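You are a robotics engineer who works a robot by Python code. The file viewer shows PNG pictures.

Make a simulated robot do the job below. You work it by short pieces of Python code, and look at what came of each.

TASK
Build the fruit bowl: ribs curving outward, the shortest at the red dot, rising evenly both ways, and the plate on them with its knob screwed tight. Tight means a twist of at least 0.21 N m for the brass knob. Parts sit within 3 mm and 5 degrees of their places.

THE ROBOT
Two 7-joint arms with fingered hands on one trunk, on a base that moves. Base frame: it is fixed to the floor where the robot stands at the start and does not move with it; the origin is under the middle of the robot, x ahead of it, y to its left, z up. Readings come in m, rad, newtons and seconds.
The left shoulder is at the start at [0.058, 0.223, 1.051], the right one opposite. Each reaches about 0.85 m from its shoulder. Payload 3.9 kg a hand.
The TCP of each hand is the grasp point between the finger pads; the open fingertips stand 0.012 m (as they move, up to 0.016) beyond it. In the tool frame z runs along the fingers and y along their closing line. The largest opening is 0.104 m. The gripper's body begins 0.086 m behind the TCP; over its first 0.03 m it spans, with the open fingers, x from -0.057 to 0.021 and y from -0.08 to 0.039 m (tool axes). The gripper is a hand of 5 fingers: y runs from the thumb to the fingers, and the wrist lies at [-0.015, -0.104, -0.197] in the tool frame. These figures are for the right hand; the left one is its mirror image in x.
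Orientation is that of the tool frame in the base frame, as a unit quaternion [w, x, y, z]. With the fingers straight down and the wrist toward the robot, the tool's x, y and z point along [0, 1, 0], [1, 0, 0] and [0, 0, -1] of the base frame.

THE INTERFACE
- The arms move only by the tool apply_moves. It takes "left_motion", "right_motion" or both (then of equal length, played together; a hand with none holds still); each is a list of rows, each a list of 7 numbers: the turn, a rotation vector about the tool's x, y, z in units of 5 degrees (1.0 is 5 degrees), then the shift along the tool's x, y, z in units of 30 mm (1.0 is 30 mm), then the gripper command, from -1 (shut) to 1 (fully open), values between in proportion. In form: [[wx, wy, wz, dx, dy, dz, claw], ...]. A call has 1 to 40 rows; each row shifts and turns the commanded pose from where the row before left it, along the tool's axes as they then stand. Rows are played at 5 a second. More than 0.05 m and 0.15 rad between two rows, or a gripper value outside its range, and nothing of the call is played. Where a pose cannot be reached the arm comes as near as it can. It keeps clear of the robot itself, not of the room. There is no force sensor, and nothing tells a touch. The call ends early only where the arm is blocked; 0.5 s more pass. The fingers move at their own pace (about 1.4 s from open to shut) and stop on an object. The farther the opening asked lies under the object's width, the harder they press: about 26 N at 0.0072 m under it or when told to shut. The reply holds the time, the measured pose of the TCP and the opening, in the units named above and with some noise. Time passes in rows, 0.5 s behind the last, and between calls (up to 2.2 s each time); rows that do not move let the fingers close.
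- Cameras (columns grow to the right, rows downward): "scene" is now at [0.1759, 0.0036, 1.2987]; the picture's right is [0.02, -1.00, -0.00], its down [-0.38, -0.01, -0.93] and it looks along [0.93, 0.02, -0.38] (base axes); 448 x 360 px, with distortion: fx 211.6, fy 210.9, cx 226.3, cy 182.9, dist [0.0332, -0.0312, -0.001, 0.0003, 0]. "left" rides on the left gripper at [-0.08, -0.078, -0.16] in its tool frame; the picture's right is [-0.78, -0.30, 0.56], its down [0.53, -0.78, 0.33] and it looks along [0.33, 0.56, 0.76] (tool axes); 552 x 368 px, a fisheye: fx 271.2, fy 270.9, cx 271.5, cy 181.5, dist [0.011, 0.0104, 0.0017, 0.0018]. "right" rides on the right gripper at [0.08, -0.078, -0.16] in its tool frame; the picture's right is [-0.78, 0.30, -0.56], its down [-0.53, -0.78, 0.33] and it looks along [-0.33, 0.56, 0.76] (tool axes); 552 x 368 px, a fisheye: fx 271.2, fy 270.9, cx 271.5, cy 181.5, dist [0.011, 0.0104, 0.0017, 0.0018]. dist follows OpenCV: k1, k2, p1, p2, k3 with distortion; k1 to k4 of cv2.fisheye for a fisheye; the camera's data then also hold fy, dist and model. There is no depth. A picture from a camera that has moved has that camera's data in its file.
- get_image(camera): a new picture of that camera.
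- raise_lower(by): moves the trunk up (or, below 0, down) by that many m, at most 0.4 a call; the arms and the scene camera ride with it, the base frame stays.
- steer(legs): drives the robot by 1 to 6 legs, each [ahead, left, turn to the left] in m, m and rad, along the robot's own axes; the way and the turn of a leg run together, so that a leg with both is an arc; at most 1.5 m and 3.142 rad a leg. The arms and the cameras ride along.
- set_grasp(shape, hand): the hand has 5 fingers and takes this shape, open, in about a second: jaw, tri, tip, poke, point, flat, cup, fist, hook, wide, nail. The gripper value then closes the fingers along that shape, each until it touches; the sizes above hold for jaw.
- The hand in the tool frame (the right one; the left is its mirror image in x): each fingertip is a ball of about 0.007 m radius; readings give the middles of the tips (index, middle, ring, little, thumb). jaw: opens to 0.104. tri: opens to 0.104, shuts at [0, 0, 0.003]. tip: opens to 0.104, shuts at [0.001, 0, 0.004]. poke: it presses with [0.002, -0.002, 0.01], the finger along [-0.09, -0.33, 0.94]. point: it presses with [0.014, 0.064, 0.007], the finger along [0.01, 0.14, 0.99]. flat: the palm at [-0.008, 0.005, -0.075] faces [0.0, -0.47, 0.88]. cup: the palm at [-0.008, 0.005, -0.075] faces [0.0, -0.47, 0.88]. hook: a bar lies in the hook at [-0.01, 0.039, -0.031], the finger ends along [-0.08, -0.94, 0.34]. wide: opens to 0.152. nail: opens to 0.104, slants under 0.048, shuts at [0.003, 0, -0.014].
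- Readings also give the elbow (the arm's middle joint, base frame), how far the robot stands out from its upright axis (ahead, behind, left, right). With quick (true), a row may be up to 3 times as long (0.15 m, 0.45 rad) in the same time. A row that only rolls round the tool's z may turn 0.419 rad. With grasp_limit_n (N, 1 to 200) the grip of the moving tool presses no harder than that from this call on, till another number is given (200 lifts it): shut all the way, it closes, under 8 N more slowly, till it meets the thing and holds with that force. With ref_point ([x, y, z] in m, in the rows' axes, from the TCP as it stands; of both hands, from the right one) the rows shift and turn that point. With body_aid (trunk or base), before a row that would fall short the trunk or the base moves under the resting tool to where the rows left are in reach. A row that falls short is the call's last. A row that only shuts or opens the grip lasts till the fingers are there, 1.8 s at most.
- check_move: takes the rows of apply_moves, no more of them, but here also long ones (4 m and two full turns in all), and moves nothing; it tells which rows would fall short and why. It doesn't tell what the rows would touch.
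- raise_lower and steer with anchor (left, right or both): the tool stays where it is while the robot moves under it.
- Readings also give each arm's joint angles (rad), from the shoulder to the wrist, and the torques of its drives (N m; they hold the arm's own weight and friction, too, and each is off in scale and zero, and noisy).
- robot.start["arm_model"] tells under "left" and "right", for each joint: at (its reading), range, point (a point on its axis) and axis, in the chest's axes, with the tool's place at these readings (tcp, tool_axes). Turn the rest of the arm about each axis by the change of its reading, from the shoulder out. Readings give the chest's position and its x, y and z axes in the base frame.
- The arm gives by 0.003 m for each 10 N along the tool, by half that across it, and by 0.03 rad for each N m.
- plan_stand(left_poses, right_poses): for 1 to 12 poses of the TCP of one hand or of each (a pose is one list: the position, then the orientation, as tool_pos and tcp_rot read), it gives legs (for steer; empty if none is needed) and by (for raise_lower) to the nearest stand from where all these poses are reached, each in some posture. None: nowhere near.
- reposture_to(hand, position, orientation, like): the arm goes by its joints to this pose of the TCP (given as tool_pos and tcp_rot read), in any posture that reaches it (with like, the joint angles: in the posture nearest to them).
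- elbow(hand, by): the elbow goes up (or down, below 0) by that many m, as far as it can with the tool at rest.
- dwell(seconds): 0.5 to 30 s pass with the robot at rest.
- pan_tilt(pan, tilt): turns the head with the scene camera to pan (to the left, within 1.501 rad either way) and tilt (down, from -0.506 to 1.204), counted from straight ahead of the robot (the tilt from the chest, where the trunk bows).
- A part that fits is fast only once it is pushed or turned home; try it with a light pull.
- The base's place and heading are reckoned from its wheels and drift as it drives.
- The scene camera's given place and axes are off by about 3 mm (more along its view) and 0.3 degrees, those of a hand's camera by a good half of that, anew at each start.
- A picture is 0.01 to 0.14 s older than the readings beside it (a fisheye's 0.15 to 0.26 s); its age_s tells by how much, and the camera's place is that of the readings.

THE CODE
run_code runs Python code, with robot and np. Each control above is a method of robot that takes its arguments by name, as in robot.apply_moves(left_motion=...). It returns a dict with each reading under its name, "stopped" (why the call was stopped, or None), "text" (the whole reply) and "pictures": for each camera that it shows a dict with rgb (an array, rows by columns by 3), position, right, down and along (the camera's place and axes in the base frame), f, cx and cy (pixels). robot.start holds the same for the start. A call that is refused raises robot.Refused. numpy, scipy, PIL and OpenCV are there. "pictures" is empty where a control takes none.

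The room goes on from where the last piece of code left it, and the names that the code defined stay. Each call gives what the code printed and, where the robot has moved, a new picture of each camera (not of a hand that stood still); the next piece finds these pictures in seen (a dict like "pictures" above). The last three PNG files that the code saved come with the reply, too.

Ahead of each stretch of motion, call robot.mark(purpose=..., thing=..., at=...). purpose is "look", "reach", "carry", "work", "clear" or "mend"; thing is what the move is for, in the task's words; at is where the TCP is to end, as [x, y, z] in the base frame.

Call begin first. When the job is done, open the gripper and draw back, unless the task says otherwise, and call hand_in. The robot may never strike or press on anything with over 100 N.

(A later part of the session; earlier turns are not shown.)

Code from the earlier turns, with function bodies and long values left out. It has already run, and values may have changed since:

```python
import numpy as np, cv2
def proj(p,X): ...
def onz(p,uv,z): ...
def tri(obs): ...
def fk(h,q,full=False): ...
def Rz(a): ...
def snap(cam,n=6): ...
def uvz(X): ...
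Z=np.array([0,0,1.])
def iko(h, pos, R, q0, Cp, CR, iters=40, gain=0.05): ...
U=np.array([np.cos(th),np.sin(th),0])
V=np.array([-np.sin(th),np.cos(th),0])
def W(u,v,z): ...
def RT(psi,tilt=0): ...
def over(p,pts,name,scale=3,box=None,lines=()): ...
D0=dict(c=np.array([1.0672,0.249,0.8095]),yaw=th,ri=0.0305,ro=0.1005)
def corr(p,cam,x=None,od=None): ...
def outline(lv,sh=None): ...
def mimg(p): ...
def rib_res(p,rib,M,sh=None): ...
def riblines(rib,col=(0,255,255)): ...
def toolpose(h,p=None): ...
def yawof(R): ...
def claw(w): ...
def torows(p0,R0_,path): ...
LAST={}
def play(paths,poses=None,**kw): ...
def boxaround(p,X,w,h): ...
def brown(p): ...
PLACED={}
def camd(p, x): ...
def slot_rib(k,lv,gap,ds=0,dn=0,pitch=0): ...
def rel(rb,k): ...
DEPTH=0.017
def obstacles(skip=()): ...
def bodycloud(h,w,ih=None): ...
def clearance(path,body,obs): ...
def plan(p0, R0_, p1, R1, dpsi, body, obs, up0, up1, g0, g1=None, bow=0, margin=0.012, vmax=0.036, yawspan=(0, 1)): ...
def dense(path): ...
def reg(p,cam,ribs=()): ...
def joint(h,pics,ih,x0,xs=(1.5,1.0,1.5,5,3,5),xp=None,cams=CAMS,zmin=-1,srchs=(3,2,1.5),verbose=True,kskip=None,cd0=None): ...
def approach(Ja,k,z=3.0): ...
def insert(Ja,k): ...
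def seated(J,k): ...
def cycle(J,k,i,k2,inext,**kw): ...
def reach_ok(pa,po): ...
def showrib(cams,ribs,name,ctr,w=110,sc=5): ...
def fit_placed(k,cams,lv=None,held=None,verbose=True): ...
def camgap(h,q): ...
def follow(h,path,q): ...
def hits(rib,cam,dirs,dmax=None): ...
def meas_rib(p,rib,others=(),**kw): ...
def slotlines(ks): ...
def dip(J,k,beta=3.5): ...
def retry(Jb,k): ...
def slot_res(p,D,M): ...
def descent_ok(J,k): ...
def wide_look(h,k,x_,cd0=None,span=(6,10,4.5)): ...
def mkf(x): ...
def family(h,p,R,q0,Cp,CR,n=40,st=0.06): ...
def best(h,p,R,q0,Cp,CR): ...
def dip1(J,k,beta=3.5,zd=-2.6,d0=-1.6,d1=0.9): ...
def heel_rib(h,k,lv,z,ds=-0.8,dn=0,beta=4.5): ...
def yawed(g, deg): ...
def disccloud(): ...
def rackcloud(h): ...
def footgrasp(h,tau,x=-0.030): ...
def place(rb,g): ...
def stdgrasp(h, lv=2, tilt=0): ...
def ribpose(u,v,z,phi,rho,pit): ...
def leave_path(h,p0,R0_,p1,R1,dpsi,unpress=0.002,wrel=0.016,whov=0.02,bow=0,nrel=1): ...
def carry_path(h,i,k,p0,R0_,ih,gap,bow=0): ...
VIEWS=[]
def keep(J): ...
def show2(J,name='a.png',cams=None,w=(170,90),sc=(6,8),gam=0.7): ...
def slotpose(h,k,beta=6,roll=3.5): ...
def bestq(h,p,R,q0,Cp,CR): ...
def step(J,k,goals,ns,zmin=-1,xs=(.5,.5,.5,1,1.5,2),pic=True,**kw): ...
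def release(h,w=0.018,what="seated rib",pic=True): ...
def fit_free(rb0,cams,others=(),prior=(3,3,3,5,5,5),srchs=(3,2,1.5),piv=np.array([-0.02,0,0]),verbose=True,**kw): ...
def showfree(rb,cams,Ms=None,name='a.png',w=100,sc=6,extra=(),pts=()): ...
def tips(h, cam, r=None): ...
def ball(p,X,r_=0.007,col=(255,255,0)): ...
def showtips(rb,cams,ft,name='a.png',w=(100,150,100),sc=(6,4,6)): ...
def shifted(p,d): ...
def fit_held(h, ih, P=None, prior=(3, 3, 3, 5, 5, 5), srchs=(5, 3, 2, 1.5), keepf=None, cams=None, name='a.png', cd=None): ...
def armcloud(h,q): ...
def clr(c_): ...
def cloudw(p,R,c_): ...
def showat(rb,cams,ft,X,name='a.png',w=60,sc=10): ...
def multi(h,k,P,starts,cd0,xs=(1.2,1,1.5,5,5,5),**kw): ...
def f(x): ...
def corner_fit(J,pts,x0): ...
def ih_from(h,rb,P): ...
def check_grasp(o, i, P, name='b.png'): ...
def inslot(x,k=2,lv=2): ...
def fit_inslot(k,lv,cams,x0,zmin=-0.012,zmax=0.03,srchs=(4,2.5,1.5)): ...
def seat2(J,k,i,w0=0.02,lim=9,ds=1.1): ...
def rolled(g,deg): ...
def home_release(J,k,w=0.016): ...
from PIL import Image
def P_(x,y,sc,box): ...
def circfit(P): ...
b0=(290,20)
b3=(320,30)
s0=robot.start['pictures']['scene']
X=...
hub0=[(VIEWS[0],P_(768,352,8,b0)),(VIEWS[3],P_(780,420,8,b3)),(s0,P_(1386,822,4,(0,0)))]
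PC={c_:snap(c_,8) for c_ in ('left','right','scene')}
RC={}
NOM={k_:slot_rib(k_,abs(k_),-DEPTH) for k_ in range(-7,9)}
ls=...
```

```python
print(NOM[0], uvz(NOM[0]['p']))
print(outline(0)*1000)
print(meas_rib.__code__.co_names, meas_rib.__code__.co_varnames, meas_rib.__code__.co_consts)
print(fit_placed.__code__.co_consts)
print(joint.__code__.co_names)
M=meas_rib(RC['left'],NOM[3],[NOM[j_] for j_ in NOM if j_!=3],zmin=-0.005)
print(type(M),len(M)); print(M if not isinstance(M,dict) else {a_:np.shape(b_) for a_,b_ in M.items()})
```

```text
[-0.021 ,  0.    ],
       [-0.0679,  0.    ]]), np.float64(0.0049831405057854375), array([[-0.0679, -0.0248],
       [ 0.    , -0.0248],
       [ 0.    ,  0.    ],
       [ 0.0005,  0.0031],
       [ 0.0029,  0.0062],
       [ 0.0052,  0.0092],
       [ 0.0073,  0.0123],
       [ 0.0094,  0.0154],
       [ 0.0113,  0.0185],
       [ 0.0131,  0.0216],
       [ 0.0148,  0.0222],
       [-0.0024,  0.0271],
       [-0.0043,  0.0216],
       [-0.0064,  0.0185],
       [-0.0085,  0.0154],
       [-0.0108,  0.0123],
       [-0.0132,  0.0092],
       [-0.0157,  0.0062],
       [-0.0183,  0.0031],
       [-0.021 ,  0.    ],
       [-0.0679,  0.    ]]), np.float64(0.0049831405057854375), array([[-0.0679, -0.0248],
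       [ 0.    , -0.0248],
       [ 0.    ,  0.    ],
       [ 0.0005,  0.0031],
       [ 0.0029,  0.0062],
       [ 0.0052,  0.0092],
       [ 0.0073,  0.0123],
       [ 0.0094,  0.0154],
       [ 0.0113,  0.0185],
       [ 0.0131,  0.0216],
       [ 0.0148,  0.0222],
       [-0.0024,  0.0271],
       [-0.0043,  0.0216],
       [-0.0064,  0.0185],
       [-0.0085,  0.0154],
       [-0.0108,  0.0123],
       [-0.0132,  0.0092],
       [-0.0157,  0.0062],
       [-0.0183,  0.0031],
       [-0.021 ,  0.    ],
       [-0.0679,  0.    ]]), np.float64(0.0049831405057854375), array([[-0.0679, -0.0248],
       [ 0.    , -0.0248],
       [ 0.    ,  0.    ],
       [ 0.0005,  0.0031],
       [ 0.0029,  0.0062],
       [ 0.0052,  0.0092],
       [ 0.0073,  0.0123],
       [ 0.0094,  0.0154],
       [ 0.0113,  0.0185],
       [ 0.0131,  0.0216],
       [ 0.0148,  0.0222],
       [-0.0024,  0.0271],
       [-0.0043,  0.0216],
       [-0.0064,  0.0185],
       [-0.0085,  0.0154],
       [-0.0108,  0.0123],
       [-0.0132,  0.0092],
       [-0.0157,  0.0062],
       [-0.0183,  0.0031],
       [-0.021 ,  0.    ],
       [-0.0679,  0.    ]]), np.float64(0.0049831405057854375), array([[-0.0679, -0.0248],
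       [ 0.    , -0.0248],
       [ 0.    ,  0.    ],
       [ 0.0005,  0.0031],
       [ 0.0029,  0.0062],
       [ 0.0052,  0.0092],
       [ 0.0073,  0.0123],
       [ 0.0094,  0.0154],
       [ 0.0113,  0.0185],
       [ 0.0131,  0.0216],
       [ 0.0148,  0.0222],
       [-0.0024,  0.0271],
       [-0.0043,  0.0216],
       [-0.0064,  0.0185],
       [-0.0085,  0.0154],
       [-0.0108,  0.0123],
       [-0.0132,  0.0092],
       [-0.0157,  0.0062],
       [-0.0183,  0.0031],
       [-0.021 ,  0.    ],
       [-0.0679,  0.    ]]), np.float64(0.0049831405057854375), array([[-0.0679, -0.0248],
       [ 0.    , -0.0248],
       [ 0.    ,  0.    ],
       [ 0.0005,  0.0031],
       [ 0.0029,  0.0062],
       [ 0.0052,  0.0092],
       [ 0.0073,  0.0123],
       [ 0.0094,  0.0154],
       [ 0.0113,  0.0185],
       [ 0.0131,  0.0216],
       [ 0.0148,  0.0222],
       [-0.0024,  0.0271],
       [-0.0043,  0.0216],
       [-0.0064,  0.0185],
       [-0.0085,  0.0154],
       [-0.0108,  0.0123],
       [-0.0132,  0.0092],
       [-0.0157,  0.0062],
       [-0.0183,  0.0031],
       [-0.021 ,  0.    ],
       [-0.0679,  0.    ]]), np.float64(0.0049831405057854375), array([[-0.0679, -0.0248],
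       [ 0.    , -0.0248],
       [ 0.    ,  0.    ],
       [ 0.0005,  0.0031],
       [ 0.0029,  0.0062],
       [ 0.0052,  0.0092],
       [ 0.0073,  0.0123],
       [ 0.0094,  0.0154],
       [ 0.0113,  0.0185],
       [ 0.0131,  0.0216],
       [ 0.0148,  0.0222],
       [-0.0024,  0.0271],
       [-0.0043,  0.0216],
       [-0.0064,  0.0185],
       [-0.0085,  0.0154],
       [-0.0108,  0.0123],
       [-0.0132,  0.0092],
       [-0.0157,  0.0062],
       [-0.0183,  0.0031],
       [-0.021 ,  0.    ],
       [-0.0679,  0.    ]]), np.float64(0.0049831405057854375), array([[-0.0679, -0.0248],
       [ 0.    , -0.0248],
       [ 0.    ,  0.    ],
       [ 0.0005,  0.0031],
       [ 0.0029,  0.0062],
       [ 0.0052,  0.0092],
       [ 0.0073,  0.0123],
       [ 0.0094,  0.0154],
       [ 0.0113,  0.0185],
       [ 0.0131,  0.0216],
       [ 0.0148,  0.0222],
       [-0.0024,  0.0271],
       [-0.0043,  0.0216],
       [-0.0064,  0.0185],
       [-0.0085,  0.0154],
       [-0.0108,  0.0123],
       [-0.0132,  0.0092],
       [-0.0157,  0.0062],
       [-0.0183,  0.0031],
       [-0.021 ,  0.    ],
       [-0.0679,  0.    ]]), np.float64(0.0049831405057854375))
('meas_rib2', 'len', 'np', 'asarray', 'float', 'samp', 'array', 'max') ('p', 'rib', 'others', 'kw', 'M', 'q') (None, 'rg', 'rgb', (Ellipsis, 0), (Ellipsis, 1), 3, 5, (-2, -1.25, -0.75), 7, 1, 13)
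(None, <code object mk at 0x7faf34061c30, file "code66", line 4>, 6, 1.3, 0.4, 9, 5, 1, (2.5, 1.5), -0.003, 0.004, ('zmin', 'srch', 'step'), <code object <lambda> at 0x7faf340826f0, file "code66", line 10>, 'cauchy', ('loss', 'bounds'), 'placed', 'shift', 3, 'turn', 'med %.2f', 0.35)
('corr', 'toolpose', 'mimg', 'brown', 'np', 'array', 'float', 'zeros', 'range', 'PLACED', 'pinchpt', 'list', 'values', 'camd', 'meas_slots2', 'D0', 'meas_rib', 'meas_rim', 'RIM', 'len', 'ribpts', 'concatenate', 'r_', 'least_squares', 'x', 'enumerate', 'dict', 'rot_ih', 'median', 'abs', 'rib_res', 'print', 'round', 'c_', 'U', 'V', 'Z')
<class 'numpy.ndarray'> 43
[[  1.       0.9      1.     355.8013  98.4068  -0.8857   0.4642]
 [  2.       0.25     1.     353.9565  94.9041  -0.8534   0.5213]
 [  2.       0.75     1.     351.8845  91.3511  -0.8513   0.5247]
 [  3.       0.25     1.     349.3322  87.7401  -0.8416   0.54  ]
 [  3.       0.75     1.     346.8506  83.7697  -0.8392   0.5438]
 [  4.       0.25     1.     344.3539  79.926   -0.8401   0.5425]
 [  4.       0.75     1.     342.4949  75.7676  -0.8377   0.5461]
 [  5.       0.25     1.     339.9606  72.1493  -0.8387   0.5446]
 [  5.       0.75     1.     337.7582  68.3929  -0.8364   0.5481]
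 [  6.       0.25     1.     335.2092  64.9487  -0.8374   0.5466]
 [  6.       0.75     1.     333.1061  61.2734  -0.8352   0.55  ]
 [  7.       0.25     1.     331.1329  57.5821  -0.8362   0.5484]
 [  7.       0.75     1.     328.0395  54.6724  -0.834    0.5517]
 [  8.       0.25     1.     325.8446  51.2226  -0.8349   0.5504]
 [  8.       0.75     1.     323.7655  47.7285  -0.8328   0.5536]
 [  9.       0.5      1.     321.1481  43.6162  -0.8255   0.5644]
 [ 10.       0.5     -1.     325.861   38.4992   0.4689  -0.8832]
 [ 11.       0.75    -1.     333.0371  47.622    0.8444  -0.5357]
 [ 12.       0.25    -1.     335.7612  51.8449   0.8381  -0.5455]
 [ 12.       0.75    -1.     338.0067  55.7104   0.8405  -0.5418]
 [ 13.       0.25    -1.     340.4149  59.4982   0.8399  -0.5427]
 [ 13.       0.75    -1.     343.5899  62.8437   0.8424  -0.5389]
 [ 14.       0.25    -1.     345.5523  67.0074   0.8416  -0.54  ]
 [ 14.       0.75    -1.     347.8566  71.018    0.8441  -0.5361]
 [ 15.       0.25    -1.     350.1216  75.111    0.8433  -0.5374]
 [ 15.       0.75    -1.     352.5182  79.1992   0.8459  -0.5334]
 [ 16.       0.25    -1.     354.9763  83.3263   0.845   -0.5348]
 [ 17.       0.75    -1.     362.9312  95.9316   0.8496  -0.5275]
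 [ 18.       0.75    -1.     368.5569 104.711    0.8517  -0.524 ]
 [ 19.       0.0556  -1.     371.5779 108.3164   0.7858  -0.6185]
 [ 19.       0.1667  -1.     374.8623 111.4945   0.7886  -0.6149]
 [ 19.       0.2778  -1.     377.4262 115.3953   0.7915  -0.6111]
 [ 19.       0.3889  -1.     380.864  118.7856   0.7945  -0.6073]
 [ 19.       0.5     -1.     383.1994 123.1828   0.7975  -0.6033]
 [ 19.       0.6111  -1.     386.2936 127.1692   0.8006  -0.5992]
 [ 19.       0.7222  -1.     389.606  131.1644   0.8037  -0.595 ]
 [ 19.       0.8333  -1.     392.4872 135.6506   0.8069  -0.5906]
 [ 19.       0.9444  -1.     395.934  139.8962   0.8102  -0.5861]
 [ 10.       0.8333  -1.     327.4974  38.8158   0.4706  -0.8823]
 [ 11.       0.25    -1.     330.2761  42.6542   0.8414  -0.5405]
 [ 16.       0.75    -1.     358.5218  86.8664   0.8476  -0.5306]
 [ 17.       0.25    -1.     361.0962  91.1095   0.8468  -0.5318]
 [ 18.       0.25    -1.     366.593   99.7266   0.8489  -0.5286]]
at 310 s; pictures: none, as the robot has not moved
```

```python
from scipy.optimize import least_squares
from scipy.spatial.transform import Rotation as Rot
def regr(p,cam=None,ribs=None,d0=None,srchs=(5,3,2,1.5),sig=(4,0.4),verbose=True,done=False,keepf=None):
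    """register a picture on the seated ribs; returns corrected picture"""
    ribs=ribs or NOM
    if not done:
        p=corr(p,cam); p['b']=brown(p); p['m']=mimg(p)
    d=np.zeros(6) if d0 is None else np.array(d0,float)
    for s_ in srchs:
        pc=camd(p,d); MM={}
        for k_ in ribs:
            M=meas_rib(pc,ribs[k_],[ribs[j_] for j_ in ribs if j_!=k_],zmin=-0.003,srch=s_)
            if keepf is not None and len(M): M=M[keepf(pc,M[:,3:5])]
            if len(M): MM[k_]=M
        def fun(x_):
            pc=camd(p,x_)
            return np.concatenate([rib_res(pc,ribs[k_],MM[k_])/0.4 for k_ in MM]+[x_[:3]/sig[0],x_[3:]/sig[1]])
        d=least_squares(fun,d,loss='cauchy').x
    res=fun(d)[:-6]*0.4
    if verbose: print(' regr',cam,'d',d.round(2),'n',len(res),'med %.2f'%np.median(np.abs(res)))
    out=camd(p,d); out['MM']=MM; out['dd']=d
    return out
RR={c_:regr(PC[c_],c_) for c_ in PC}
def ribvar(k_,x_):
    rb=dict(NOM[k_]); R_=rb['R']
    piv=rb['p']+R_@np.array([-0.034,0,-0.0248])
    dR=R_@Rot.from_rotvec(np.radians([x_[3],x_[4],x_[5]])).as_matrix()@R_.T
    rb['R']=dR@R_; rb['p']=piv+dR@(rb['p']-piv)+R_@(np.array(x_[:3])/1000)
    return rb
def verify(cams):
    out={}
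    for k_ in NOM:
        x_=np.zeros(6)
        for s_ in (3,2,1.5):
            rb=ribvar(k_,x_)
            Ms=[meas_rib(p_,rb,[NOM[j_] for j_ in NOM if j_!=k_],zmin=-0.003,srch=s_,step=0.003) for p_ in cams]
            fun=lambda x2: np.concatenate([rib_res(p_,ribvar(k_,x2),M_)/0.4 for p_,M_ in zip(cams,Ms) if len(M_)]+[x2/np.array([1.5,0.4,3,3,3,0.7])])
            x_=least_squares(fun,x_,loss='cauchy').x
        out[k_]=x_
        print(k_,'shift',x_[:3].round(1),'turn',x_[3:].round(1),[len(M_) for M_ in Ms],'med %.2f'%(np.median(np.abs(fun(x_)[:-6]))*0.4))
    return out
VF=verify([RR[c_] for c_ in RR])
```

```text
regr left d [-1.27 -1.58 -1.65  0.41  0.    0.17] n 480 med 0.37
 regr right d [-1.62 -0.92  0.23  0.01  0.53  0.2 ] n 316 med 0.21
 regr scene d [ 0.44 -0.88 -0.01  0.01 -0.56  0.18] n 286 med 0.18
-7 shift [-0.1 -1.8  0.9] turn [-1.6  1.1 -0.2] [20, 30, 43] med 0.08
-6 shift [-1.3  0.1 -0.4] turn [-0.5  0.4 -0.5] [32, 17, 45] med 0.11
-5 shift [-0.1 -0.2  0.4] turn [-1.   0.2 -1.2] [58, 22, 55] med 0.12
-4 shift [ 1.6 -0.1  1.5] turn [0.5 0.6 0.6] [49, 27, 0] med 0.15
-3 shift [ 0.5 -0.  -0.9] turn [1.5 0.2 2. ] [69, 22, 0] med 0.24
-2 shift [-0.4  1.1  1. ] turn [ 1.2 -0.9  1.1] [54, 19, 0] med 0.29
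-1 shift [-1.1  0.1 -0.3] turn [0.5 0.7 0.2] [54, 9, 0] med 0.39
0 shift [0.4 0.6 0.2] turn [ 1.  -2.8  2. ] [36, 2, 18] med 0.23
1 shift [-0.9 -0.  -0.3] turn [0.8 0.5 0.1] [41, 6, 30] med 0.13
2 shift [-0.8 -0.  -0.8] turn [ 0.9 -0.4  0.9] [51, 5, 25] med 0.22
3 shift [ 1.2  0.4 -0.6] turn [ 0.4 -0.9  0.5] [67, 44, 38] med 0.24
4 shift [ 1.3 -0.5 -0.3] turn [-0.4 -1.  -0.4] [53, 66, 42] med 0.15
5 shift [ 0.1  0.1 -0.5] turn [-0.6 -0.1 -1. ] [59, 19, 51] med 0.11
6 shift [-0.3  0.3 -0.2] turn [-0.1 -0.1 -0.4] [62, 83, 58] med 0.12
7 shift [-0.6 -0.4 -0.3] turn [-0.4  0.4 -0.1] [62, 86, 53] med 0.13
8 shift [-0.9  0.1 -1. ] turn [ 0.2 -0.2 -0.3] [30, 70, 30] med 0.14
at 310 s; pictures: none, as the robot has not moved
```

```python
def cyl(c_,r_,z0,z1,col=(0,255,255),n=48):
    a_=np.linspace(0,2*np.pi,n+1)
    ring=lambda z_: np.c_[c_[0]+r_*np.cos(a_),c_[1]+r_*np.sin(a_),np.full(n+1,z_)]
    return [(ring(z0),col),(ring(z1),col)]
print(riblines(NOM[0])[0][1], np.shape(riblines(NOM[0])[0][0]))
cc=D0['c']
ls=cyl(cc,0.004,0.8092,0.856)
ims=[]
for c_ in RR:
    bx=boxaround(RR[c_],cc+np.array([0,0,0.024]),50,50)
    over(RR[c_],[],'t.png',scale=12,box=bx,lines=ls); ims.append(np.array(Image.open('t.png').convert('RGB')))
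Image.fromarray(np.hstack(ims)).save('a.png')
import os; os.remove('t.png')
```

```text
(0, 255, 255) (22, 3)
at 310 s; pictures: a.png
```

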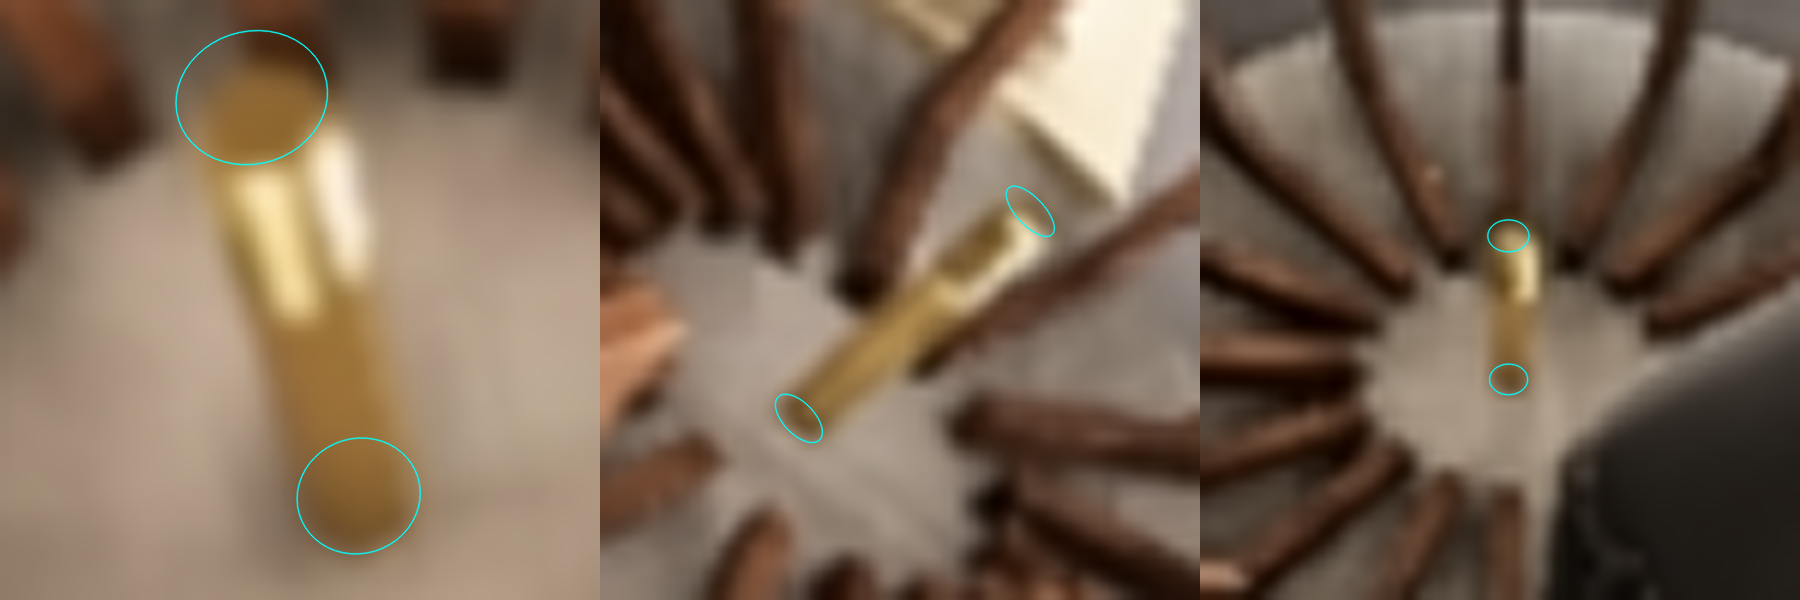

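```python
r=LAST['r']
Cp0=np.array(r['chest position']); CR0=np.array(r['chest axes']).T
qL=np.array(r['left_joint angles']); qR=np.array(r['right_joint angles'])
RG={h_:np.array(robot.start['arm_model'][h_]['range']) for h_ in ('left','right')}
def marg(h_,q_): return np.minimum(q_-RG[h_][:,0],RG[h_][:,1]-q_)
print(RG['right'])
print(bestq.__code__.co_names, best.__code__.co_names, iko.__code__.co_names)
print(fk('left',qL), uvz(Cp0), CR0)
def track(h_,poses,q0,Cp,CR,gain=0.05):
    q=np.array(q0); out=[]
    for p_,R_ in poses:
        o_=iko(h_,p_,R_,q,Cp,CR,gain=gain)
        q=o_[0]; out.append((q.copy(),o_[1]))
    return out
print(iko('left',*toolpose('left'),qL,Cp0,CR0))
print(RT(0),RT(90))
```

```text
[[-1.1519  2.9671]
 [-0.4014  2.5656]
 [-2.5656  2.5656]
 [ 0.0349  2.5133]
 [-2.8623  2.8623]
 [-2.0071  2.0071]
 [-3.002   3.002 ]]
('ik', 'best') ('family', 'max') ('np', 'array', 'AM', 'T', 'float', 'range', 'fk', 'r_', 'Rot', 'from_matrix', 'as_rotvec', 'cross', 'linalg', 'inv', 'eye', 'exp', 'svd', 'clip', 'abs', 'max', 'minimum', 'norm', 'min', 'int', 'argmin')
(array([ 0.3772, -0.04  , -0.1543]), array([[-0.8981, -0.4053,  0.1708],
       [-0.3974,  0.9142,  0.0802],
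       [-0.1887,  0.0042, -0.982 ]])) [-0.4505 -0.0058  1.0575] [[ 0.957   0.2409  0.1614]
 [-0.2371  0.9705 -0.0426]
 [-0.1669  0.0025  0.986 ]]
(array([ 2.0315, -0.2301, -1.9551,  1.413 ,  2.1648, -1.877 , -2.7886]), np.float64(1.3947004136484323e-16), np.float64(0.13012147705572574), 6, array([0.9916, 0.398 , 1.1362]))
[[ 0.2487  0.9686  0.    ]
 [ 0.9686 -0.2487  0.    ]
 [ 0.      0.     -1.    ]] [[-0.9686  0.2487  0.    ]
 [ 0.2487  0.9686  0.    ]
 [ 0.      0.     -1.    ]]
at 310 s; pictures: none, as the robot has not moved
```

```python
def track(h_,poses,q0,Cp,CR,gain=0.05):
    q=np.array(q0); out=[]
    for p_,R_ in poses:
        o_=iko(h_,p_,R_,q,Cp,CR,gain=gain,iters=15)
        q=o_[0]; out.append(o_)
    return out
PLT=W(0.215,-0.765,0.797); KNB=W(0.167,-0.451,0.803); CEN=D0['c'].copy()
def seg(p0,ps0,p1,ps1,n_=12): return [(p0+(p1-p0)*f_,RT(ps0+(ps1-ps0)*f_)) for f_ in np.linspace(0,1,n_+1)[1:]]
for du,dv in [(0.04,-0.2),(0.04,-0.25),(0.04,-0.3),(0.0,-0.3),(0.04,-0.35)]:
    Cp=Cp0+du*U+dv*V
    print('stand',du,dv)
    # left: sweep about the stud
    pk=np.r_[CEN[:2],0.858]
    start=track('left',seg(toolpose('left')[0]+du*U+dv*V,-247.5,pk,-247.5,8),qL,Cp,CR0)[-1][0]
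    ps=np.arange(-270,91,10)
    o=track('left',[(pk,RT(a_)) for a_ in ps],start,Cp,CR0)
    print('  left sweep',' '.join('%d:%s'%(a_,'%.2f/%d'%(x_[2],x_[3]) if x_[1]<1e-3 else 'X') for a_,x_ in zip(ps,o) if a_%30==0))
    q45=o[list(ps).index(-40)][0]
    for a_ in (-20,-40,-60):
        x_=track('left',seg(pk,-40,KNB,a_),q45,Cp,CR0)[-1]; print('  left knob',a_,'err %.4f m %.2f j%d q4 %.2f'%(x_[1],x_[2],x_[3],x_[0][3]),end=';')
    print()
    for a_ in (-20,0,20):
        x_=track('right',seg(toolpose('right')[0]+du*U+dv*V,90,PLT,a_),qR,Cp,CR0)[-1]; print('  right plate',a_,'err %.4f m %.2f j%d q4 %.2f'%(x_[1],x_[2],x_[3],x_[0][3]),end=';')
    print()
    qq=x_[0]
    for a_ in (30,50,70):
        x_=track('right',seg(PLT,20,np.r_[CEN[:2],0.95],a_),qq,Cp,CR0)[-1]; print('  right bowl',a_,'err %.4f m %.2f j%d q4 %.2f'%(x_[1],x_[2],x_[3],x_[0][3]),end=';')
    print()
```

```text
stand 0.04 -0.2
  left sweep -270:-0.36/7 -240:-0.02/7 -210:0.19/6 -180:0.28/6 -150:0.43/6 -120:0.54/5 -90:0.60/4 -60:0.38/4 -30:0.20/4 0:0.11/4 30:0.16/4 60:0.28/6 90:0.10/7
  left knob -20 err 0.0000 m -0.07 j2 q4 0.59;  left knob -40 err 0.0000 m 0.00 j2 q4 0.61;  left knob -60 err 0.0000 m -0.05 j2 q4 0.40;
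  right plate -20 err 0.0000 m -0.32 j7 q4 0.95;  right plate 0 err 0.0000 m 0.20 j7 q4 0.78;  right plate 20 err 0.0000 m 0.30 j4 q4 0.34;
  right bowl 30 err 0.0000 m -0.52 j7 q4 1.58;  right bowl 50 err 0.0000 m -0.26 j7 q4 1.59;  right bowl 70 err 0.0000 m 0.15 j2 q4 1.52;
stand 0.04 -0.25
  left sweep -270:-0.46/7 -240:-0.10/7 -210:0.16/6 -180:0.24/6 -150:0.37/6 -120:0.53/5 -90:0.65/4 -60:0.44/4 -30:0.25/4 0:0.13/4 30:0.14/4 60:0.23/6 90:0.18/7
  left knob -20 err 0.0000 m 0.15 j2 q4 0.92;  left knob -40 err 0.0000 m 0.21 j2 q4 0.92;  left knob -60 err 0.0000 m 0.21 j2 q4 0.79;
  right plate -20 err 0.0000 m -0.13 j7 q4 1.14;  right plate 0 err 0.0000 m -0.05 j7 q4 1.02;  right plate 20 err 0.0000 m 0.59 j7 q4 0.78;
  right bowl 30 err 0.0000 m -0.49 j7 q4 1.38;  right bowl 50 err 0.0000 m -0.18 j2 q4 1.40;  right bowl 70 err 0.0000 m 0.02 j2 q4 1.34;
stand 0.04 -0.3
  left sweep -270:-0.57/7 -240:-0.21/7 -210:0.12/6 -180:0.19/6 -150:0.30/6 -120:0.50/6 -90:0.64/5 -60:0.52/4 -30:0.32/4 0:0.17/4 30:0.15/4 60:0.19/6 90:0.21/6
  left knob -20 err 0.0000 m 0.33 j2 q4 1.14;  left knob -40 err 0.0000 m 0.38 j2 q4 1.12;  left knob -60 err 0.0000 m 0.38 j2 q4 1.00;
  right plate -20 err 0.0000 m -0.17 j7 q4 1.27;  right plate 0 err 0.0000 m -0.18 j7 q4 1.18;  right plate 20 err 0.0000 m 0.37 j7 q4 1.00;
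  right bowl 30 err 0.0000 m -0.54 j2 q4 1.14;  right bowl 50 err 0.0000 m -0.30 j2 q4 1.17;  right bowl 70 err 0.0000 m -0.10 j2 q4 1.11;
stand 0.0 -0.3
  left sweep -270:-0.66/7 -240:-0.31/7 -210:0.03/7 -180:0.14/6 -150:0.26/6 -120:0.46/6 -90:0.61/5 -60:0.67/4 -30:0.45/4 0:0.31/4 30:0.29/4 60:0.23/6 90:0.22/6
  left knob -20 err 0.0000 m 0.25 j2 q4 0.90;  left knob -40 err 0.0000 m 0.29 j2 q4 0.86;  left knob -60 err 0.0000 m 0.26 j2 q4 0.68;
  right plate -20 err 0.0000 m -0.51 j3 q4 1.04;  right plate 0 err 0.0000 m -0.07 j7 q4 0.93;  right plate 20 err 0.0000 m 0.52 j7 q4 0.69;
  right bowl 30 err 0.0000 m -0.52 j2 q4 0.99;  right bowl 50 err 0.0000 m -0.27 j2 q4 1.01;  right bowl 70 err 0.0000 m -0.09 j2 q4 0.92;
stand 0.04 -0.35
  left sweep -270:-0.68/7 -240:-0.33/7 -210:0.02/7 -180:0.14/6 -150:0.23/6 -120:0.41/6 -90:0.61/5 -60:0.63/4 -30:0.41/4 0:0.25/4 30:0.19/4 60:0.20/6 90:0.16/6
  left knob -20 err 0.0000 m 0.48 j2 q4 1.31;  left knob -40 err 0.0000 m 0.53 j2 q4 1.27;  left knob -60 err 0.0000 m 0.53 j2 q4 1.15;
  right plate -20 err 0.0000 m -0.23 j7 q4 1.37;  right plate 0 err 0.0000 m -0.36 j3 q4 1.31;  right plate 20 err 0.0000 m 0.16 j7 q4 1.16;
  right bowl 30 err 0.0000 m -0.61 j7 q4 0.81;  right bowl 50 err 0.0000 m -0.40 j2 q4 0.87;  right bowl 70 err 0.0000 m -0.22 j2 q4 0.80;
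at 310 s; pictures: none, as the robot has not moved
```

```python
print(robot.start['arm_model']['right']['at'])
BP=np.array([0.6137,0.3615,0.])
def stand(du,dv,dth=0):
    Rr=Rz(np.radians(dth)) if abs(Rz(1.0)[0,0]-np.cos(1.0))<1e-9 else Rz(dth)
    return BP+du*U+dv*V+Rr@(Cp0-BP),Rr@CR0
for du,dv,dth in [(0.02,-0.25,0),(0.04,-0.25,0),(0.03,-0.27,5),(0.03,-0.3,10),(0.04,-0.22,-5)]:
    Cp,CR=stand(du,dv,dth)
    print('stand',du,dv,dth)
    pk=np.r_[CEN[:2],0.858]
    start=track('left',seg(toolpose('left')[0]+du*U+dv*V,-247.5,pk,-247.5,8),qL,Cp,CR)[-1][0]
    ps=np.arange(-240,91,10)
    o=track('left',[(pk,RT(a_)) for a_ in ps],start,Cp,CR)
    print('  left sweep',' '.join('%d:%s'%(a_,'%.2f/%d'%(x_[2],x_[3]) if x_[1]<1e-3 else 'X') for a_,x_ in zip(ps,o) if a_%30==0))
    q45=o[list(ps).index(-40)][0]
    for a_ in (-30,-50):
        x_=track('left',seg(pk,-40,KNB,a_),q45,Cp,CR)[-1]; print('  left knob',a_,'err %.4f m %.2f j%d q4 %.2f'%(x_[1],x_[2],x_[3],x_[0][3]),end=';')
    print()
    for a_ in (10,20,30):
        x_=track('right',seg(toolpose('right')[0]+du*U+dv*V,90,PLT,a_),qR,Cp,CR)[-1]; print('  right plate',a_,'err %.4f m %.2f j%d q4 %.2f'%(x_[1],x_[2],x_[3],x_[0][3]),end=';')
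    print()
    qq=x_[0]
    for a_ in (80,95,110):
        t_=track('right',seg(PLT,30,np.r_[CEN[:2],0.95],a_)+seg(np.r_[CEN[:2],0.95],a_,np.r_[CEN[:2],0.835],a_,4),qq,Cp,CR); x_=t_[-1]
        print('  right bowl',a_,'minm %.2f m %.2f j%d q4 %.2f'%(min(y_[2] for y_ in t_),x_[2],x_[3],x_[0][3]),uvz(x_[4]).round(2),end=';')
    print()
```

```text
[2.25357, 0.48869, -1.33762, 1.94011, -1.6174, 1.77186, -1.70746]
stand 0.02 -0.25 0
  left sweep -240:-0.15/7 -210:0.14/6 -180:0.21/6 -150:0.34/6 -120:0.52/5 -90:0.66/5 -60:0.52/4 -30:0.32/4 0:0.20/4 30:0.21/4 60:0.24/6 90:0.23/7
  left knob -30 err 0.0000 m 0.14 j2 q4 0.80;  left knob -50 err 0.0000 m 0.16 j2 q4 0.71;
  right plate 10 err 0.0000 m 0.35 j7 q4 0.76;  right plate 20 err 0.0000 m 0.55 j4 q4 0.58;  right plate 30 err 0.0004 m 0.10 j4 q4 0.13;
  right bowl 80 minm 0.05 m 0.06 j2 q4 1.24 [-0.11 -0.35  1.17];  right bowl 95 minm 0.16 m 0.16 j2 q4 1.11 [-0.08 -0.38  1.1 ];  right bowl 110 minm 0.10 m 0.12 j2 q4 0.91 [-0.08 -0.37  1.05];
stand 0.04 -0.25 0
  left sweep -240:-0.10/7 -210:0.16/6 -180:0.24/6 -150:0.37/6 -120:0.53/5 -90:0.65/4 -60:0.44/4 -30:0.25/4 0:0.13/4 30:0.14/4 60:0.23/6 90:0.18/7
  left knob -30 err 0.0000 m 0.19 j2 q4 0.94;  left knob -50 err 0.0000 m 0.22 j2 q4 0.87;
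  right plate 10 err 0.0000 m 0.28 j7 q4 0.91;  right plate 20 err 0.0000 m 0.59 j7 q4 0.78;  right plate 30 err 0.0000 m 0.54 j4 q4 0.58;
  right bowl 80 minm -0.01 m 0.04 j2 q4 1.33 [-0.1  -0.35  1.19];  right bowl 95 minm 0.14 m 0.16 j2 q4 1.20 [-0.07 -0.38  1.12];  right bowl 110 minm 0.14 m 0.15 j2 q4 1.03 [-0.06 -0.38  1.06];
stand 0.03 -0.27 5
  left sweep -240:-0.21/7 -210:0.12/7 -180:0.20/6 -150:0.32/6 -120:0.50/5 -90:0.63/5 -60:0.57/4 -30:0.37/4 0:0.24/4 30:0.24/4 60:0.26/6 90:0.27/6
  left knob -30 err 0.0000 m 0.10 j2 q4 0.81;  left knob -50 err 0.0000 m 0.11 j2 q4 0.72;
  right plate 10 err 0.0000 m 0.17 j7 q4 1.03;  right plate 20 err 0.0000 m 0.49 j7 q4 0.92;  right plate 30 err 0.0000 m 0.73 j4 q4 0.76;
  right bowl 80 minm -0.11 m 0.06 j2 q4 1.30 [-0.1  -0.35  1.19];  right bowl 95 minm 0.07 m 0.20 j2 q4 1.18 [-0.06 -0.38  1.12];  right bowl 110 minm 0.18 m 0.20 j2 q4 1.01 [-0.05 -0.38  1.06];
stand 0.03 -0.3 10
  left sweep -240:-0.32/7 -210:0.01/7 -180:0.15/6 -150:0.26/6 -120:0.47/6 -90:0.59/5 -60:0.69/4 -30:0.48/4 0:0.34/4 30:0.32/4 60:0.29/6 90:0.28/6
  left knob -30 err 0.0000 m 0.06 j2 q4 0.80;  left knob -50 err 0.0000 m 0.06 j2 q4 0.68;
  right plate 10 err 0.0000 m -0.01 j7 q4 1.22;  right plate 20 err 0.0000 m 0.34 j7 q4 1.12;  right plate 30 err 0.0000 m 0.64 j7 q4 1.01;
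  right bowl 80 minm -0.30 m 0.06 j2 q4 1.28 [-0.1  -0.35  1.19];  right bowl 95 minm -0.05 m 0.20 j2 q4 1.16 [-0.05 -0.38  1.13];  right bowl 110 minm 0.16 m 0.22 j2 q4 0.99 [-0.04 -0.38  1.07];
stand 0.04 -0.22 -5
  left sweep -240:-0.01/7 -210:0.19/6 -180:0.27/6 -150:0.41/6 -120:0.56/5 -90:0.55/4 -60:0.34/4 -30:0.16/4 0:0.05/4 30:0.08/4 60:0.22/4 90:0.08/7
  left knob -30 err 0.0000 m 0.22 j2 q4 0.93;  left knob -50 err 0.0000 m 0.26 j2 q4 0.88;
  right plate 10 err 0.0000 m 0.50 j7 q4 0.60;  right plate 20 err 0.0000 m 0.24 j4 q4 0.28;  right plate 30 err 0.0138 m -0.01 j4 q4 0.03;
  right bowl 80 minm -1.51 m -1.13 j4 q4 -1.09 [-0.16 -0.3   1.22];  right bowl 95 minm -1.44 m -1.00 j4 q4 -0.96 [-0.14 -0.3   1.2 ];  right bowl 110 minm -1.37 m -0.82 j4 q4 -0.79 [-0.13 -0.3   1.17];
at 310 s; pictures: none, as the robot has not moved
```

```python
DU,DV=0.03,-0.255
po={h_:toolpose(h_) for h_ in ('left','right')}
print({h_:(uvz(po[h_][0]).round(4),yawof(po[h_][1])) for h_ in po})
endL=(W(0.167-DU,-0.451-DV,0.885),RT(-45)); endR=(W(0.215-DU,-0.765-DV,0.885),RT(20))
obs=obstacles()
psi0=yawof(po['left'][1]); psi0=psi0-360 if psi0>0 else psi0
pl_=plan(po['left'][0],po['left'][1],endL[0],endL[1],-45-psi0,bodycloud('left',0.018),obs,0.035,0.0,claw(0.017),claw(0.017),margin=0.012)
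print(type(pl_),len(pl_))
pth=pl_[0] if isinstance(pl_,tuple) else pl_
for a_ in pth: print(uvz(a_[0]).round(3),round(yawof(a_[1])),round(float(a_[2]),2))
if isinstance(pl_,tuple): print(pl_[1:])
```

```text
{'left': (array([-0.1013, -0.0385,  0.8418]), np.float64(113.95395859281288)), 'right': (array([-0.0183, -0.2889,  0.8842]), np.float64(89.87039668404691))}
<class 'list'> 30
[-0.101 -0.039  0.852] 114 -0.67
[-0.1   -0.04   0.876] 115 -0.67
[-0.091 -0.045  0.893] 122 -0.67
[-0.083 -0.051  0.896] 130 -0.67
[-0.074 -0.057  0.899] 137 -0.67
[-0.065 -0.063  0.902] 145 -0.67
[-0.056 -0.068  0.905] 152 -0.67
[-0.047 -0.074  0.908] 159 -0.67
[-0.039 -0.08   0.91 ] 167 -0.67
[-0.03  -0.086  0.913] 174 -0.67
[-0.021 -0.092  0.916] -178 -0.67
[-0.012 -0.097  0.919] -171 -0.67
[-0.003 -0.103  0.922] -163 -0.67
[ 0.005 -0.109  0.924] -156 -0.67
[ 0.014 -0.115  0.924] -149 -0.67
[ 0.023 -0.121  0.924] -141 -0.67
[ 0.032 -0.126  0.924] -134 -0.67
[ 0.041 -0.132  0.924] -126 -0.67
[ 0.049 -0.138  0.923] -119 -0.67
[ 0.058 -0.144  0.92 ] -111 -0.67
[ 0.067 -0.15   0.917] -104 -0.67
[ 0.076 -0.156  0.913] -97 -0.67
[ 0.085 -0.161  0.909] -89 -0.67
[ 0.093 -0.167  0.905] -82 -0.67
[ 0.102 -0.173  0.901] -74 -0.67
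[ 0.111 -0.179  0.897] -67 -0.67
[ 0.12  -0.185  0.893] -60 -0.67
[ 0.129 -0.19   0.889] -52 -0.67
[ 0.135 -0.194  0.886] -47 -0.67
[ 0.137 -0.196  0.885] -45 -0.67
at 310 s; pictures: none, as the robot has not moved
```

```python
def sm(x_): x_=np.clip(x_,0,1); return x_*x_*(3-2*x_)
p0,R0_=po['left']
nL=29
pathL=[]
Rres=RT(psi0).T@R0_   # residual tilt in tool frame
rv=Rot.from_matrix(Rres).as_rotvec()
pathL.append((p0+Z*0.012,R0_,claw(0.017))); pathL.append((p0+Z*0.034,R0_,claw(0.017)))
a0=uvz(p0); a1=uvz(endL[0])
for i_ in range(1,nL+1):
    f_=i_/nL
    fy=np.interp(f_,[0,0.05,0.95,1],[0,0.03,0.975,1])
    ps_=psi0+(-45-psi0)*fy
    fx=sm(f_)**1.5
    z_=np.interp(f_,[0,0.1,0.3,0.7,0.85,1],[a0[2]+0.034,0.915,0.935,0.935,0.92,0.885])
    u_=a0[0]+(a1[0]-a0[0])*fx; v_=a0[1]+(a1[1]-a0[1])*fx
    pathL.append((W(u_,v_,z_),RT(ps_)@Rot.from_rotvec(rv*(1-sm(f_*3))).as_matrix(),claw(0.017)))
n_=len(pathL)
p0r,R0r=po['right']; psr=yawof(R0r)
pathR=[]
for i_ in range(1,n_+1):
    f_=sm(i_/18)
    pathR.append((p0r+(endR[0]-p0r)*f_,RT(psr+(20-psr)*f_),claw(0.018)))
print('clear',clearance(dense(pathL[1:]),bodycloud('left',0.018),obs) )
tl=track('left',[(a_[0],a_[1]) for a_ in pathL],qL,Cp0,CR0); tr_=track('right',[(a_[0],a_[1]) for a_ in pathR],qR,Cp0,CR0)
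print([(round(x_[2],2),x_[3]) for x_ in tl]); print([(round(x_[2],2),x_[3]) for x_ in tr_])
print(min(np.linalg.norm(a_[0]-b_[0]) for a_,b_ in zip(pathL,pathR)))
rl=torows(*po['left'],pathL); rr=torows(*po['right'],pathR)
print(np.abs(np.array(rl)[:,:3]).max(), np.linalg.norm(np.array(rl)[:,:3],axis=1).max()*5)
ck=robot.check_move(left_motion=rl,right_motion=rr); print(ck['text'])
```

```text
clear [0.0115 0.0132 0.0151 0.0167 0.0186 0.0207 0.0231 0.0256 0.0283 0.0308 0.0334 0.0361 0.0389 0.0397 0.0404 0.0412 0.0421 0.0428 0.0436 0.0445 0.0453 0.0461
 0.047  0.0479 0.0488 0.0497 0.0506 0.0515 0.0525 0.0535 0.0545 0.0556 0.0567 0.0575 0.0585 0.0595 0.0596 0.0588 0.058  0.0573 0.0567 0.0562 0.0559 0.0556
 0.0556 0.0557 0.056  0.0561 0.0544 0.0527 0.0512 0.0499 0.0489 0.048  0.0475 0.0472 0.0467 0.0454 0.0429 0.0406 0.0386 0.0368 0.0355 0.0346 0.0324 0.0301
 0.028  0.0262 0.0246 0.0232 0.0222 0.0216 0.0214 0.0216 0.0221 0.0231 0.0244 0.026  0.0276 0.0293 0.0311 0.0323 0.0336 0.0352 0.037  0.0384 0.0393 0.0404
 0.0415 0.0426 0.044  0.0455 0.047  0.0483 0.0498 0.0514 0.053  0.0541 0.0553 0.0567 0.0581 0.059  0.06   0.0611 0.0624 0.0631 0.0639 0.0648 0.0658 0.0661
 0.0665 0.067  0.0675 0.0673 0.0672 0.0671 0.0671]
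[(np.float64(0.1), 6), (np.float64(0.1), 6), (np.float64(0.09), 6), (np.float64(0.09), 6), (np.float64(0.09), 6), (np.float64(0.11), 6), (np.float64(0.13), 6), (np.float64(0.15), 6), (np.float64(0.17), 6), (np.float64(0.2), 6), (np.float64(0.22), 6), (np.float64(0.25), 6), (np.float64(0.29), 6), (np.float64(0.32), 6), (np.float64(0.36), 6), (np.float64(0.41), 6), (np.float64(0.42), 2), (np.float64(0.41), 2), (np.float64(0.4), 2), (np.float64(0.39), 2), (np.float64(0.37), 2), (np.float64(0.35), 2), (np.float64(0.34), 2), (np.float64(0.32), 2), (np.float64(0.3), 2), (np.float64(0.28), 2), (np.float64(0.27), 2), (np.float64(0.25), 2), (np.float64(0.23), 2), (np.float64(0.22), 2), (np.float64(0.21), 2)]
[(np.float64(0.53), 3), (np.float64(0.59), 3), (np.float64(0.63), 3), (np.float64(0.67), 3), (np.float64(0.7), 3), (np.float64(0.72), 3), (np.float64(0.74), 3), (np.float64(0.75), 3), (np.float64(0.76), 7), (np.float64(0.72), 7), (np.float64(0.67), 7), (np.float64(0.63), 7), (np.float64(0.59), 7), (np.float64(0.56), 7), (np.float64(0.53), 7), (np.float64(0.52), 7), (np.float64(0.51), 7), (np.float64(0.51), 7), (np.float64(0.51), 7), (np.float64(0.5), 7), (np.float64(0.5), 7), (np.float64(0.5), 7), (np.float64(0.5), 7), (np.float64(0.5), 7), (np.float64(0.5), 7), (np.float64(0.5), 7), (np.float64(0.5), 7), (np.float64(0.5), 7), (np.float64(0.5), 7), (np.float64(0.5), 7), (np.float64(0.5), 7)]
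0.267957191637185
1.457502510273968 7.325441547492408
every row is in reach
left fingertips at the last pose, as now bent (base frame): [[1.156, 0.01, 0.882], [1.153, 0.031, 0.936], [1.166, 0.042, 0.942], [1.176, 0.048, 0.95], [1.14, 0.037, 0.883]]
right fingertips at the last pose, as now bent (base frame): [[1.136, -0.289, 0.882], [1.116, -0.3, 0.934], [1.115, -0.316, 0.941], [1.114, -0.328, 0.948], [1.102, -0.293, 0.883]]
at 310 s; pictures: scene
```

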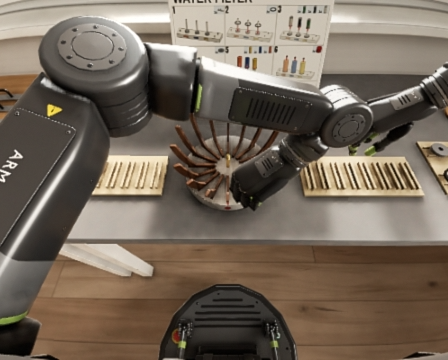

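```python
robot.mark(purpose='clear',thing='seated last rib; hands head on toward plate and knob',at=list(map(float,endL[0])))
r=play({'left':pathL+[pathL[-1]],'right':pathR+[pathR[-1]]},po)
print(r['stopped'],r['left_joint angles'],r['right_joint angles'])
```

```text
left at [ 136.  -197.2  884.8] off mm [-1.   -1.17 -0.15] deg [-0.08  0.03 -0.3 ] w 0.0141
right at [ 185.6 -510.6  885. ] off mm [ 0.57 -0.61  0.02] deg [-0.04  0.12  0.14] w 0.0176
None [1.859, -0.187, -1.665, 0.878, 1.541, -0.932, 0.326] [2.046, 0.904, -2.157, 0.737, -0.78, 0.967, 2.414]
at 317 s; pictures: scene, right, left
```

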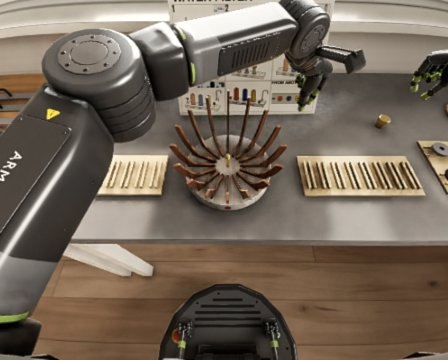

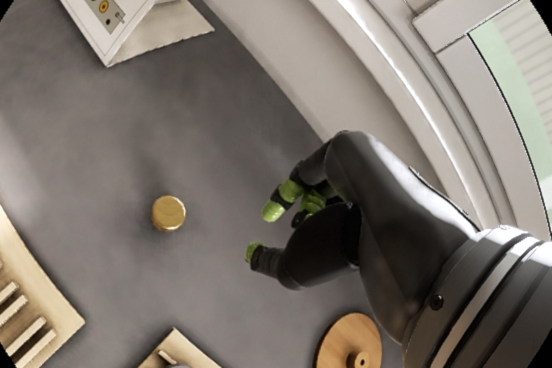

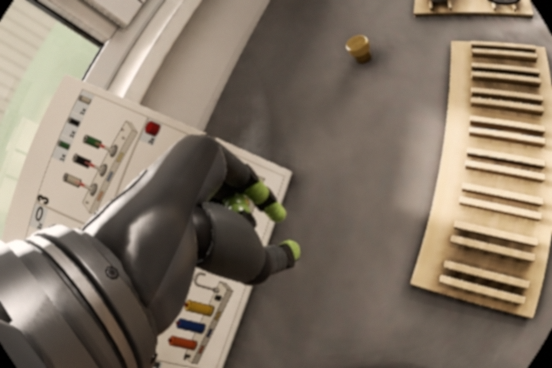

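```python
PA={c_:snap(c_,10) for c_ in ('left','right','scene')}
CA={c_:corr(PA[c_],c_) for c_ in PA}
def crops(pics,X,w=40,sc=14,lines=(),name='a.png',pts=(),gam=1.0):
    ims=[];bxs=[]
    for i_,p_ in enumerate(pics):
        w_=w[i_] if np.ndim(w) else w; s_=sc[i_] if np.ndim(sc) else sc
        uv=proj(p_,X); x0=int(round(uv[0]-w_/2)); y0=int(round(uv[1]-w_/2))
        a_=np.clip(np.asarray(p_['rgb'],float),0,255); a_=255*(a_/255)**gam
        pad=200; a_=np.pad(a_,((pad,pad),(pad,pad),(0,0)))
        cr_=a_[y0+pad:y0+pad+w_,x0+pad:x0+pad+w_].astype(np.uint8)
        im=np.ascontiguousarray(np.array(Image.fromarray(cr_).resize((w_*s_,w_*s_),Image.BICUBIC)))
        for P3,col in lines:
            q_=np.array([proj(p_,x_) for x_ in P3]); q_=((q_-[x0,y0]+0.5)*s_-0.5)
            cv2.polylines(im,[np.round(q_*16).astype(np.int32)],False,col,1,cv2.LINE_AA,4)
        ims.append(im); bxs.append((x0,y0,s_))
    H=max(i_.shape[0] for i_ in ims)
    Image.fromarray(np.hstack([np.pad(i_,((0,H-i_.shape[0]),(0,0),(0,0))) for i_ in ims])).save(name)
    return bxs
import cv2
print(crops([CA['right'],CA['left'],CA['scene']],W(0.167,-0.451,0.795),w=(60,50,30),sc=(10,12,20),gam=0.8))
print(crops([CA['right']],W(0.215,-0.765,0.79),w=110,sc=9,name='b.png',gam=0.8))
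```

```text
[(133, 181, 10), (333, 26, 12), (365, 107, 20)]
[(302, 302, 9)]
at 317 s; pictures: a.png, b.png
```

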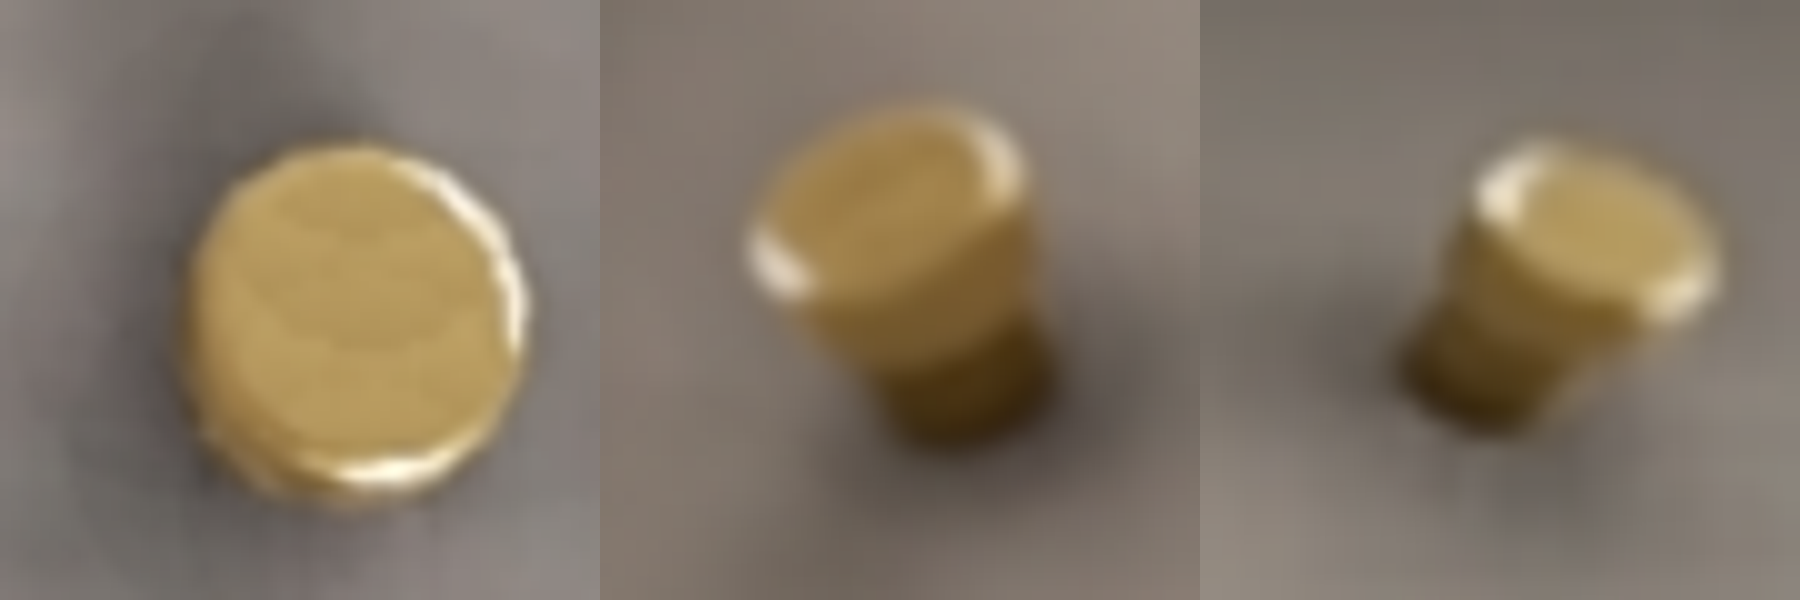

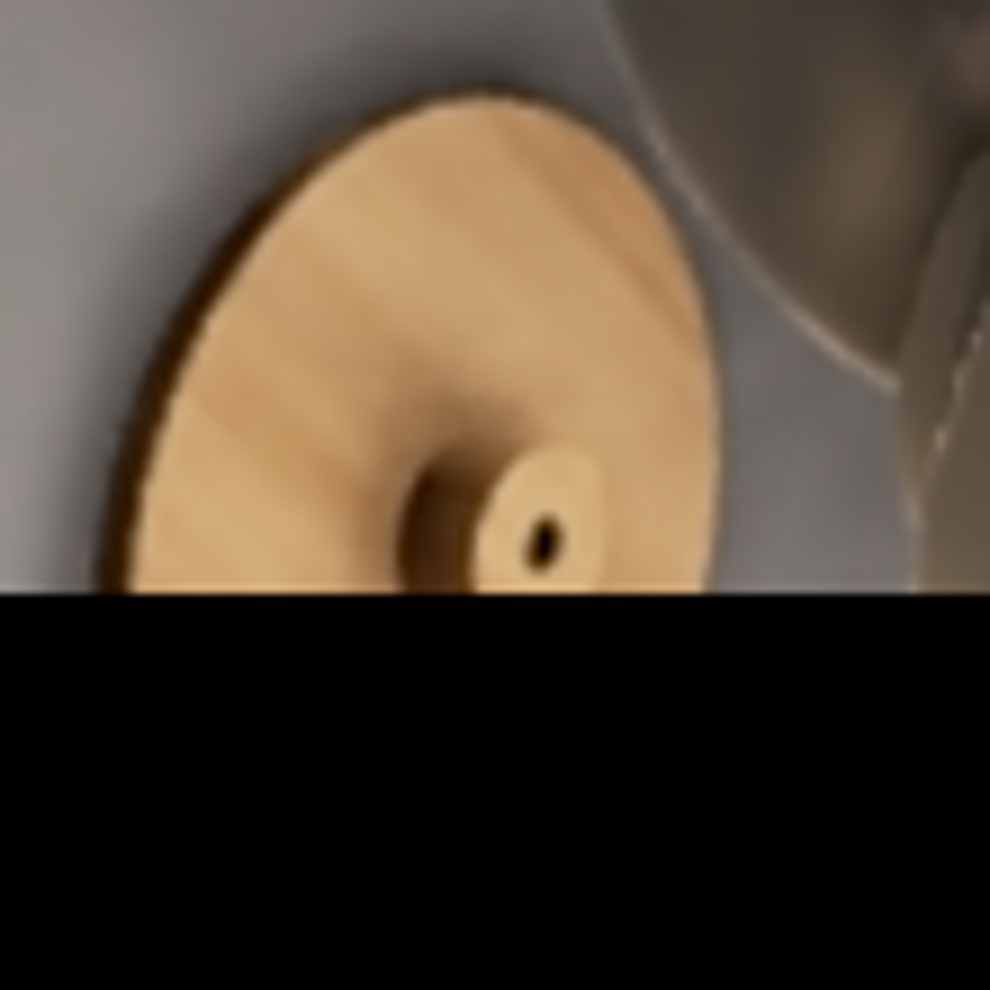

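```python
X,res=tri([(CA['right'],(168.3,212.0)),(CA['left'],(356.3,42.6)),(CA['scene'],(384.5,118.0))]); print(uvz(X),res)
def rings(c_,prof,Rm=None,col=(0,255,255),n=60):
    a_=np.linspace(0,2*np.pi,n+1); Rm=np.eye(3) if Rm is None else Rm
    return [(c_+np.c_[r_*np.cos(a_),r_*np.sin(a_),np.full(n+1,z_)]@Rm.T,col) for r_,z_ in prof]
KB=np.r_[X[:2],0.779]
hk=X[2]-0.779
KPROF=[(0.011,0),(0.011,0.012),(0.0125,0.013),(0.015,hk-0.002),(0.0135,hk)]
crops([CA['right'],CA['left'],CA['scene']],W(0.167,-0.451,0.795),w=(60,50,30),sc=(10,12,20),gam=0.6,lines=rings(KB,KPROF))
# plate
pr=CA['right']
top=[(130,590),(160,430),(215,310),(300,190),(400,118),(490,98),(580,122),(660,200),(712,340),(721,450),(705,590)]
for zt in (0.784,0.785,0.786):
    print(zt,circfit([uvz(onz(pr,P_(x_,y_,9,(302,302)),zt)) for x_,y_ in top]))
print('bottom',[np.linalg.norm(uvz(onz(pr,P_(x_,y_,9,(302,302)),0.779))[:2]-circfit([uvz(onz(pr,P_(x_,y_,9,(302,302)),0.785)) for x_,y_ in top])[0]) for x_,y_ in [(98,590),(130,430),(190,300)]])
for zt in (0.795,0.798,0.801,0.804): print(zt,uvz(onz(pr,P_(545,545,9,(302,302)),zt)))
```

```text
[ 0.1662 -0.4555  0.8081] [array([-0.2, -0.4]), array([-0.5, -0.5]), array([-0.1,  0.4])]
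0.784 (array([ 0.2099, -0.7681]), np.float64(0.07170527348618938))
0.785 (array([ 0.2094, -0.767 ]), np.float64(0.07142947820561743))
0.786 (array([ 0.2089, -0.7658]), np.float64(0.07115368292504042))
bottom [np.float64(0.07171049525755872), np.float64(0.07150980090483655), np.float64(0.07101791295711612)]
0.795 [ 0.2125 -0.7745  0.795 ]
0.798 [ 0.211  -0.7708  0.798 ]
0.801 [ 0.2095 -0.7671  0.801 ]
0.804 [ 0.208  -0.7633  0.804 ]
at 317 s; pictures: a.png
```

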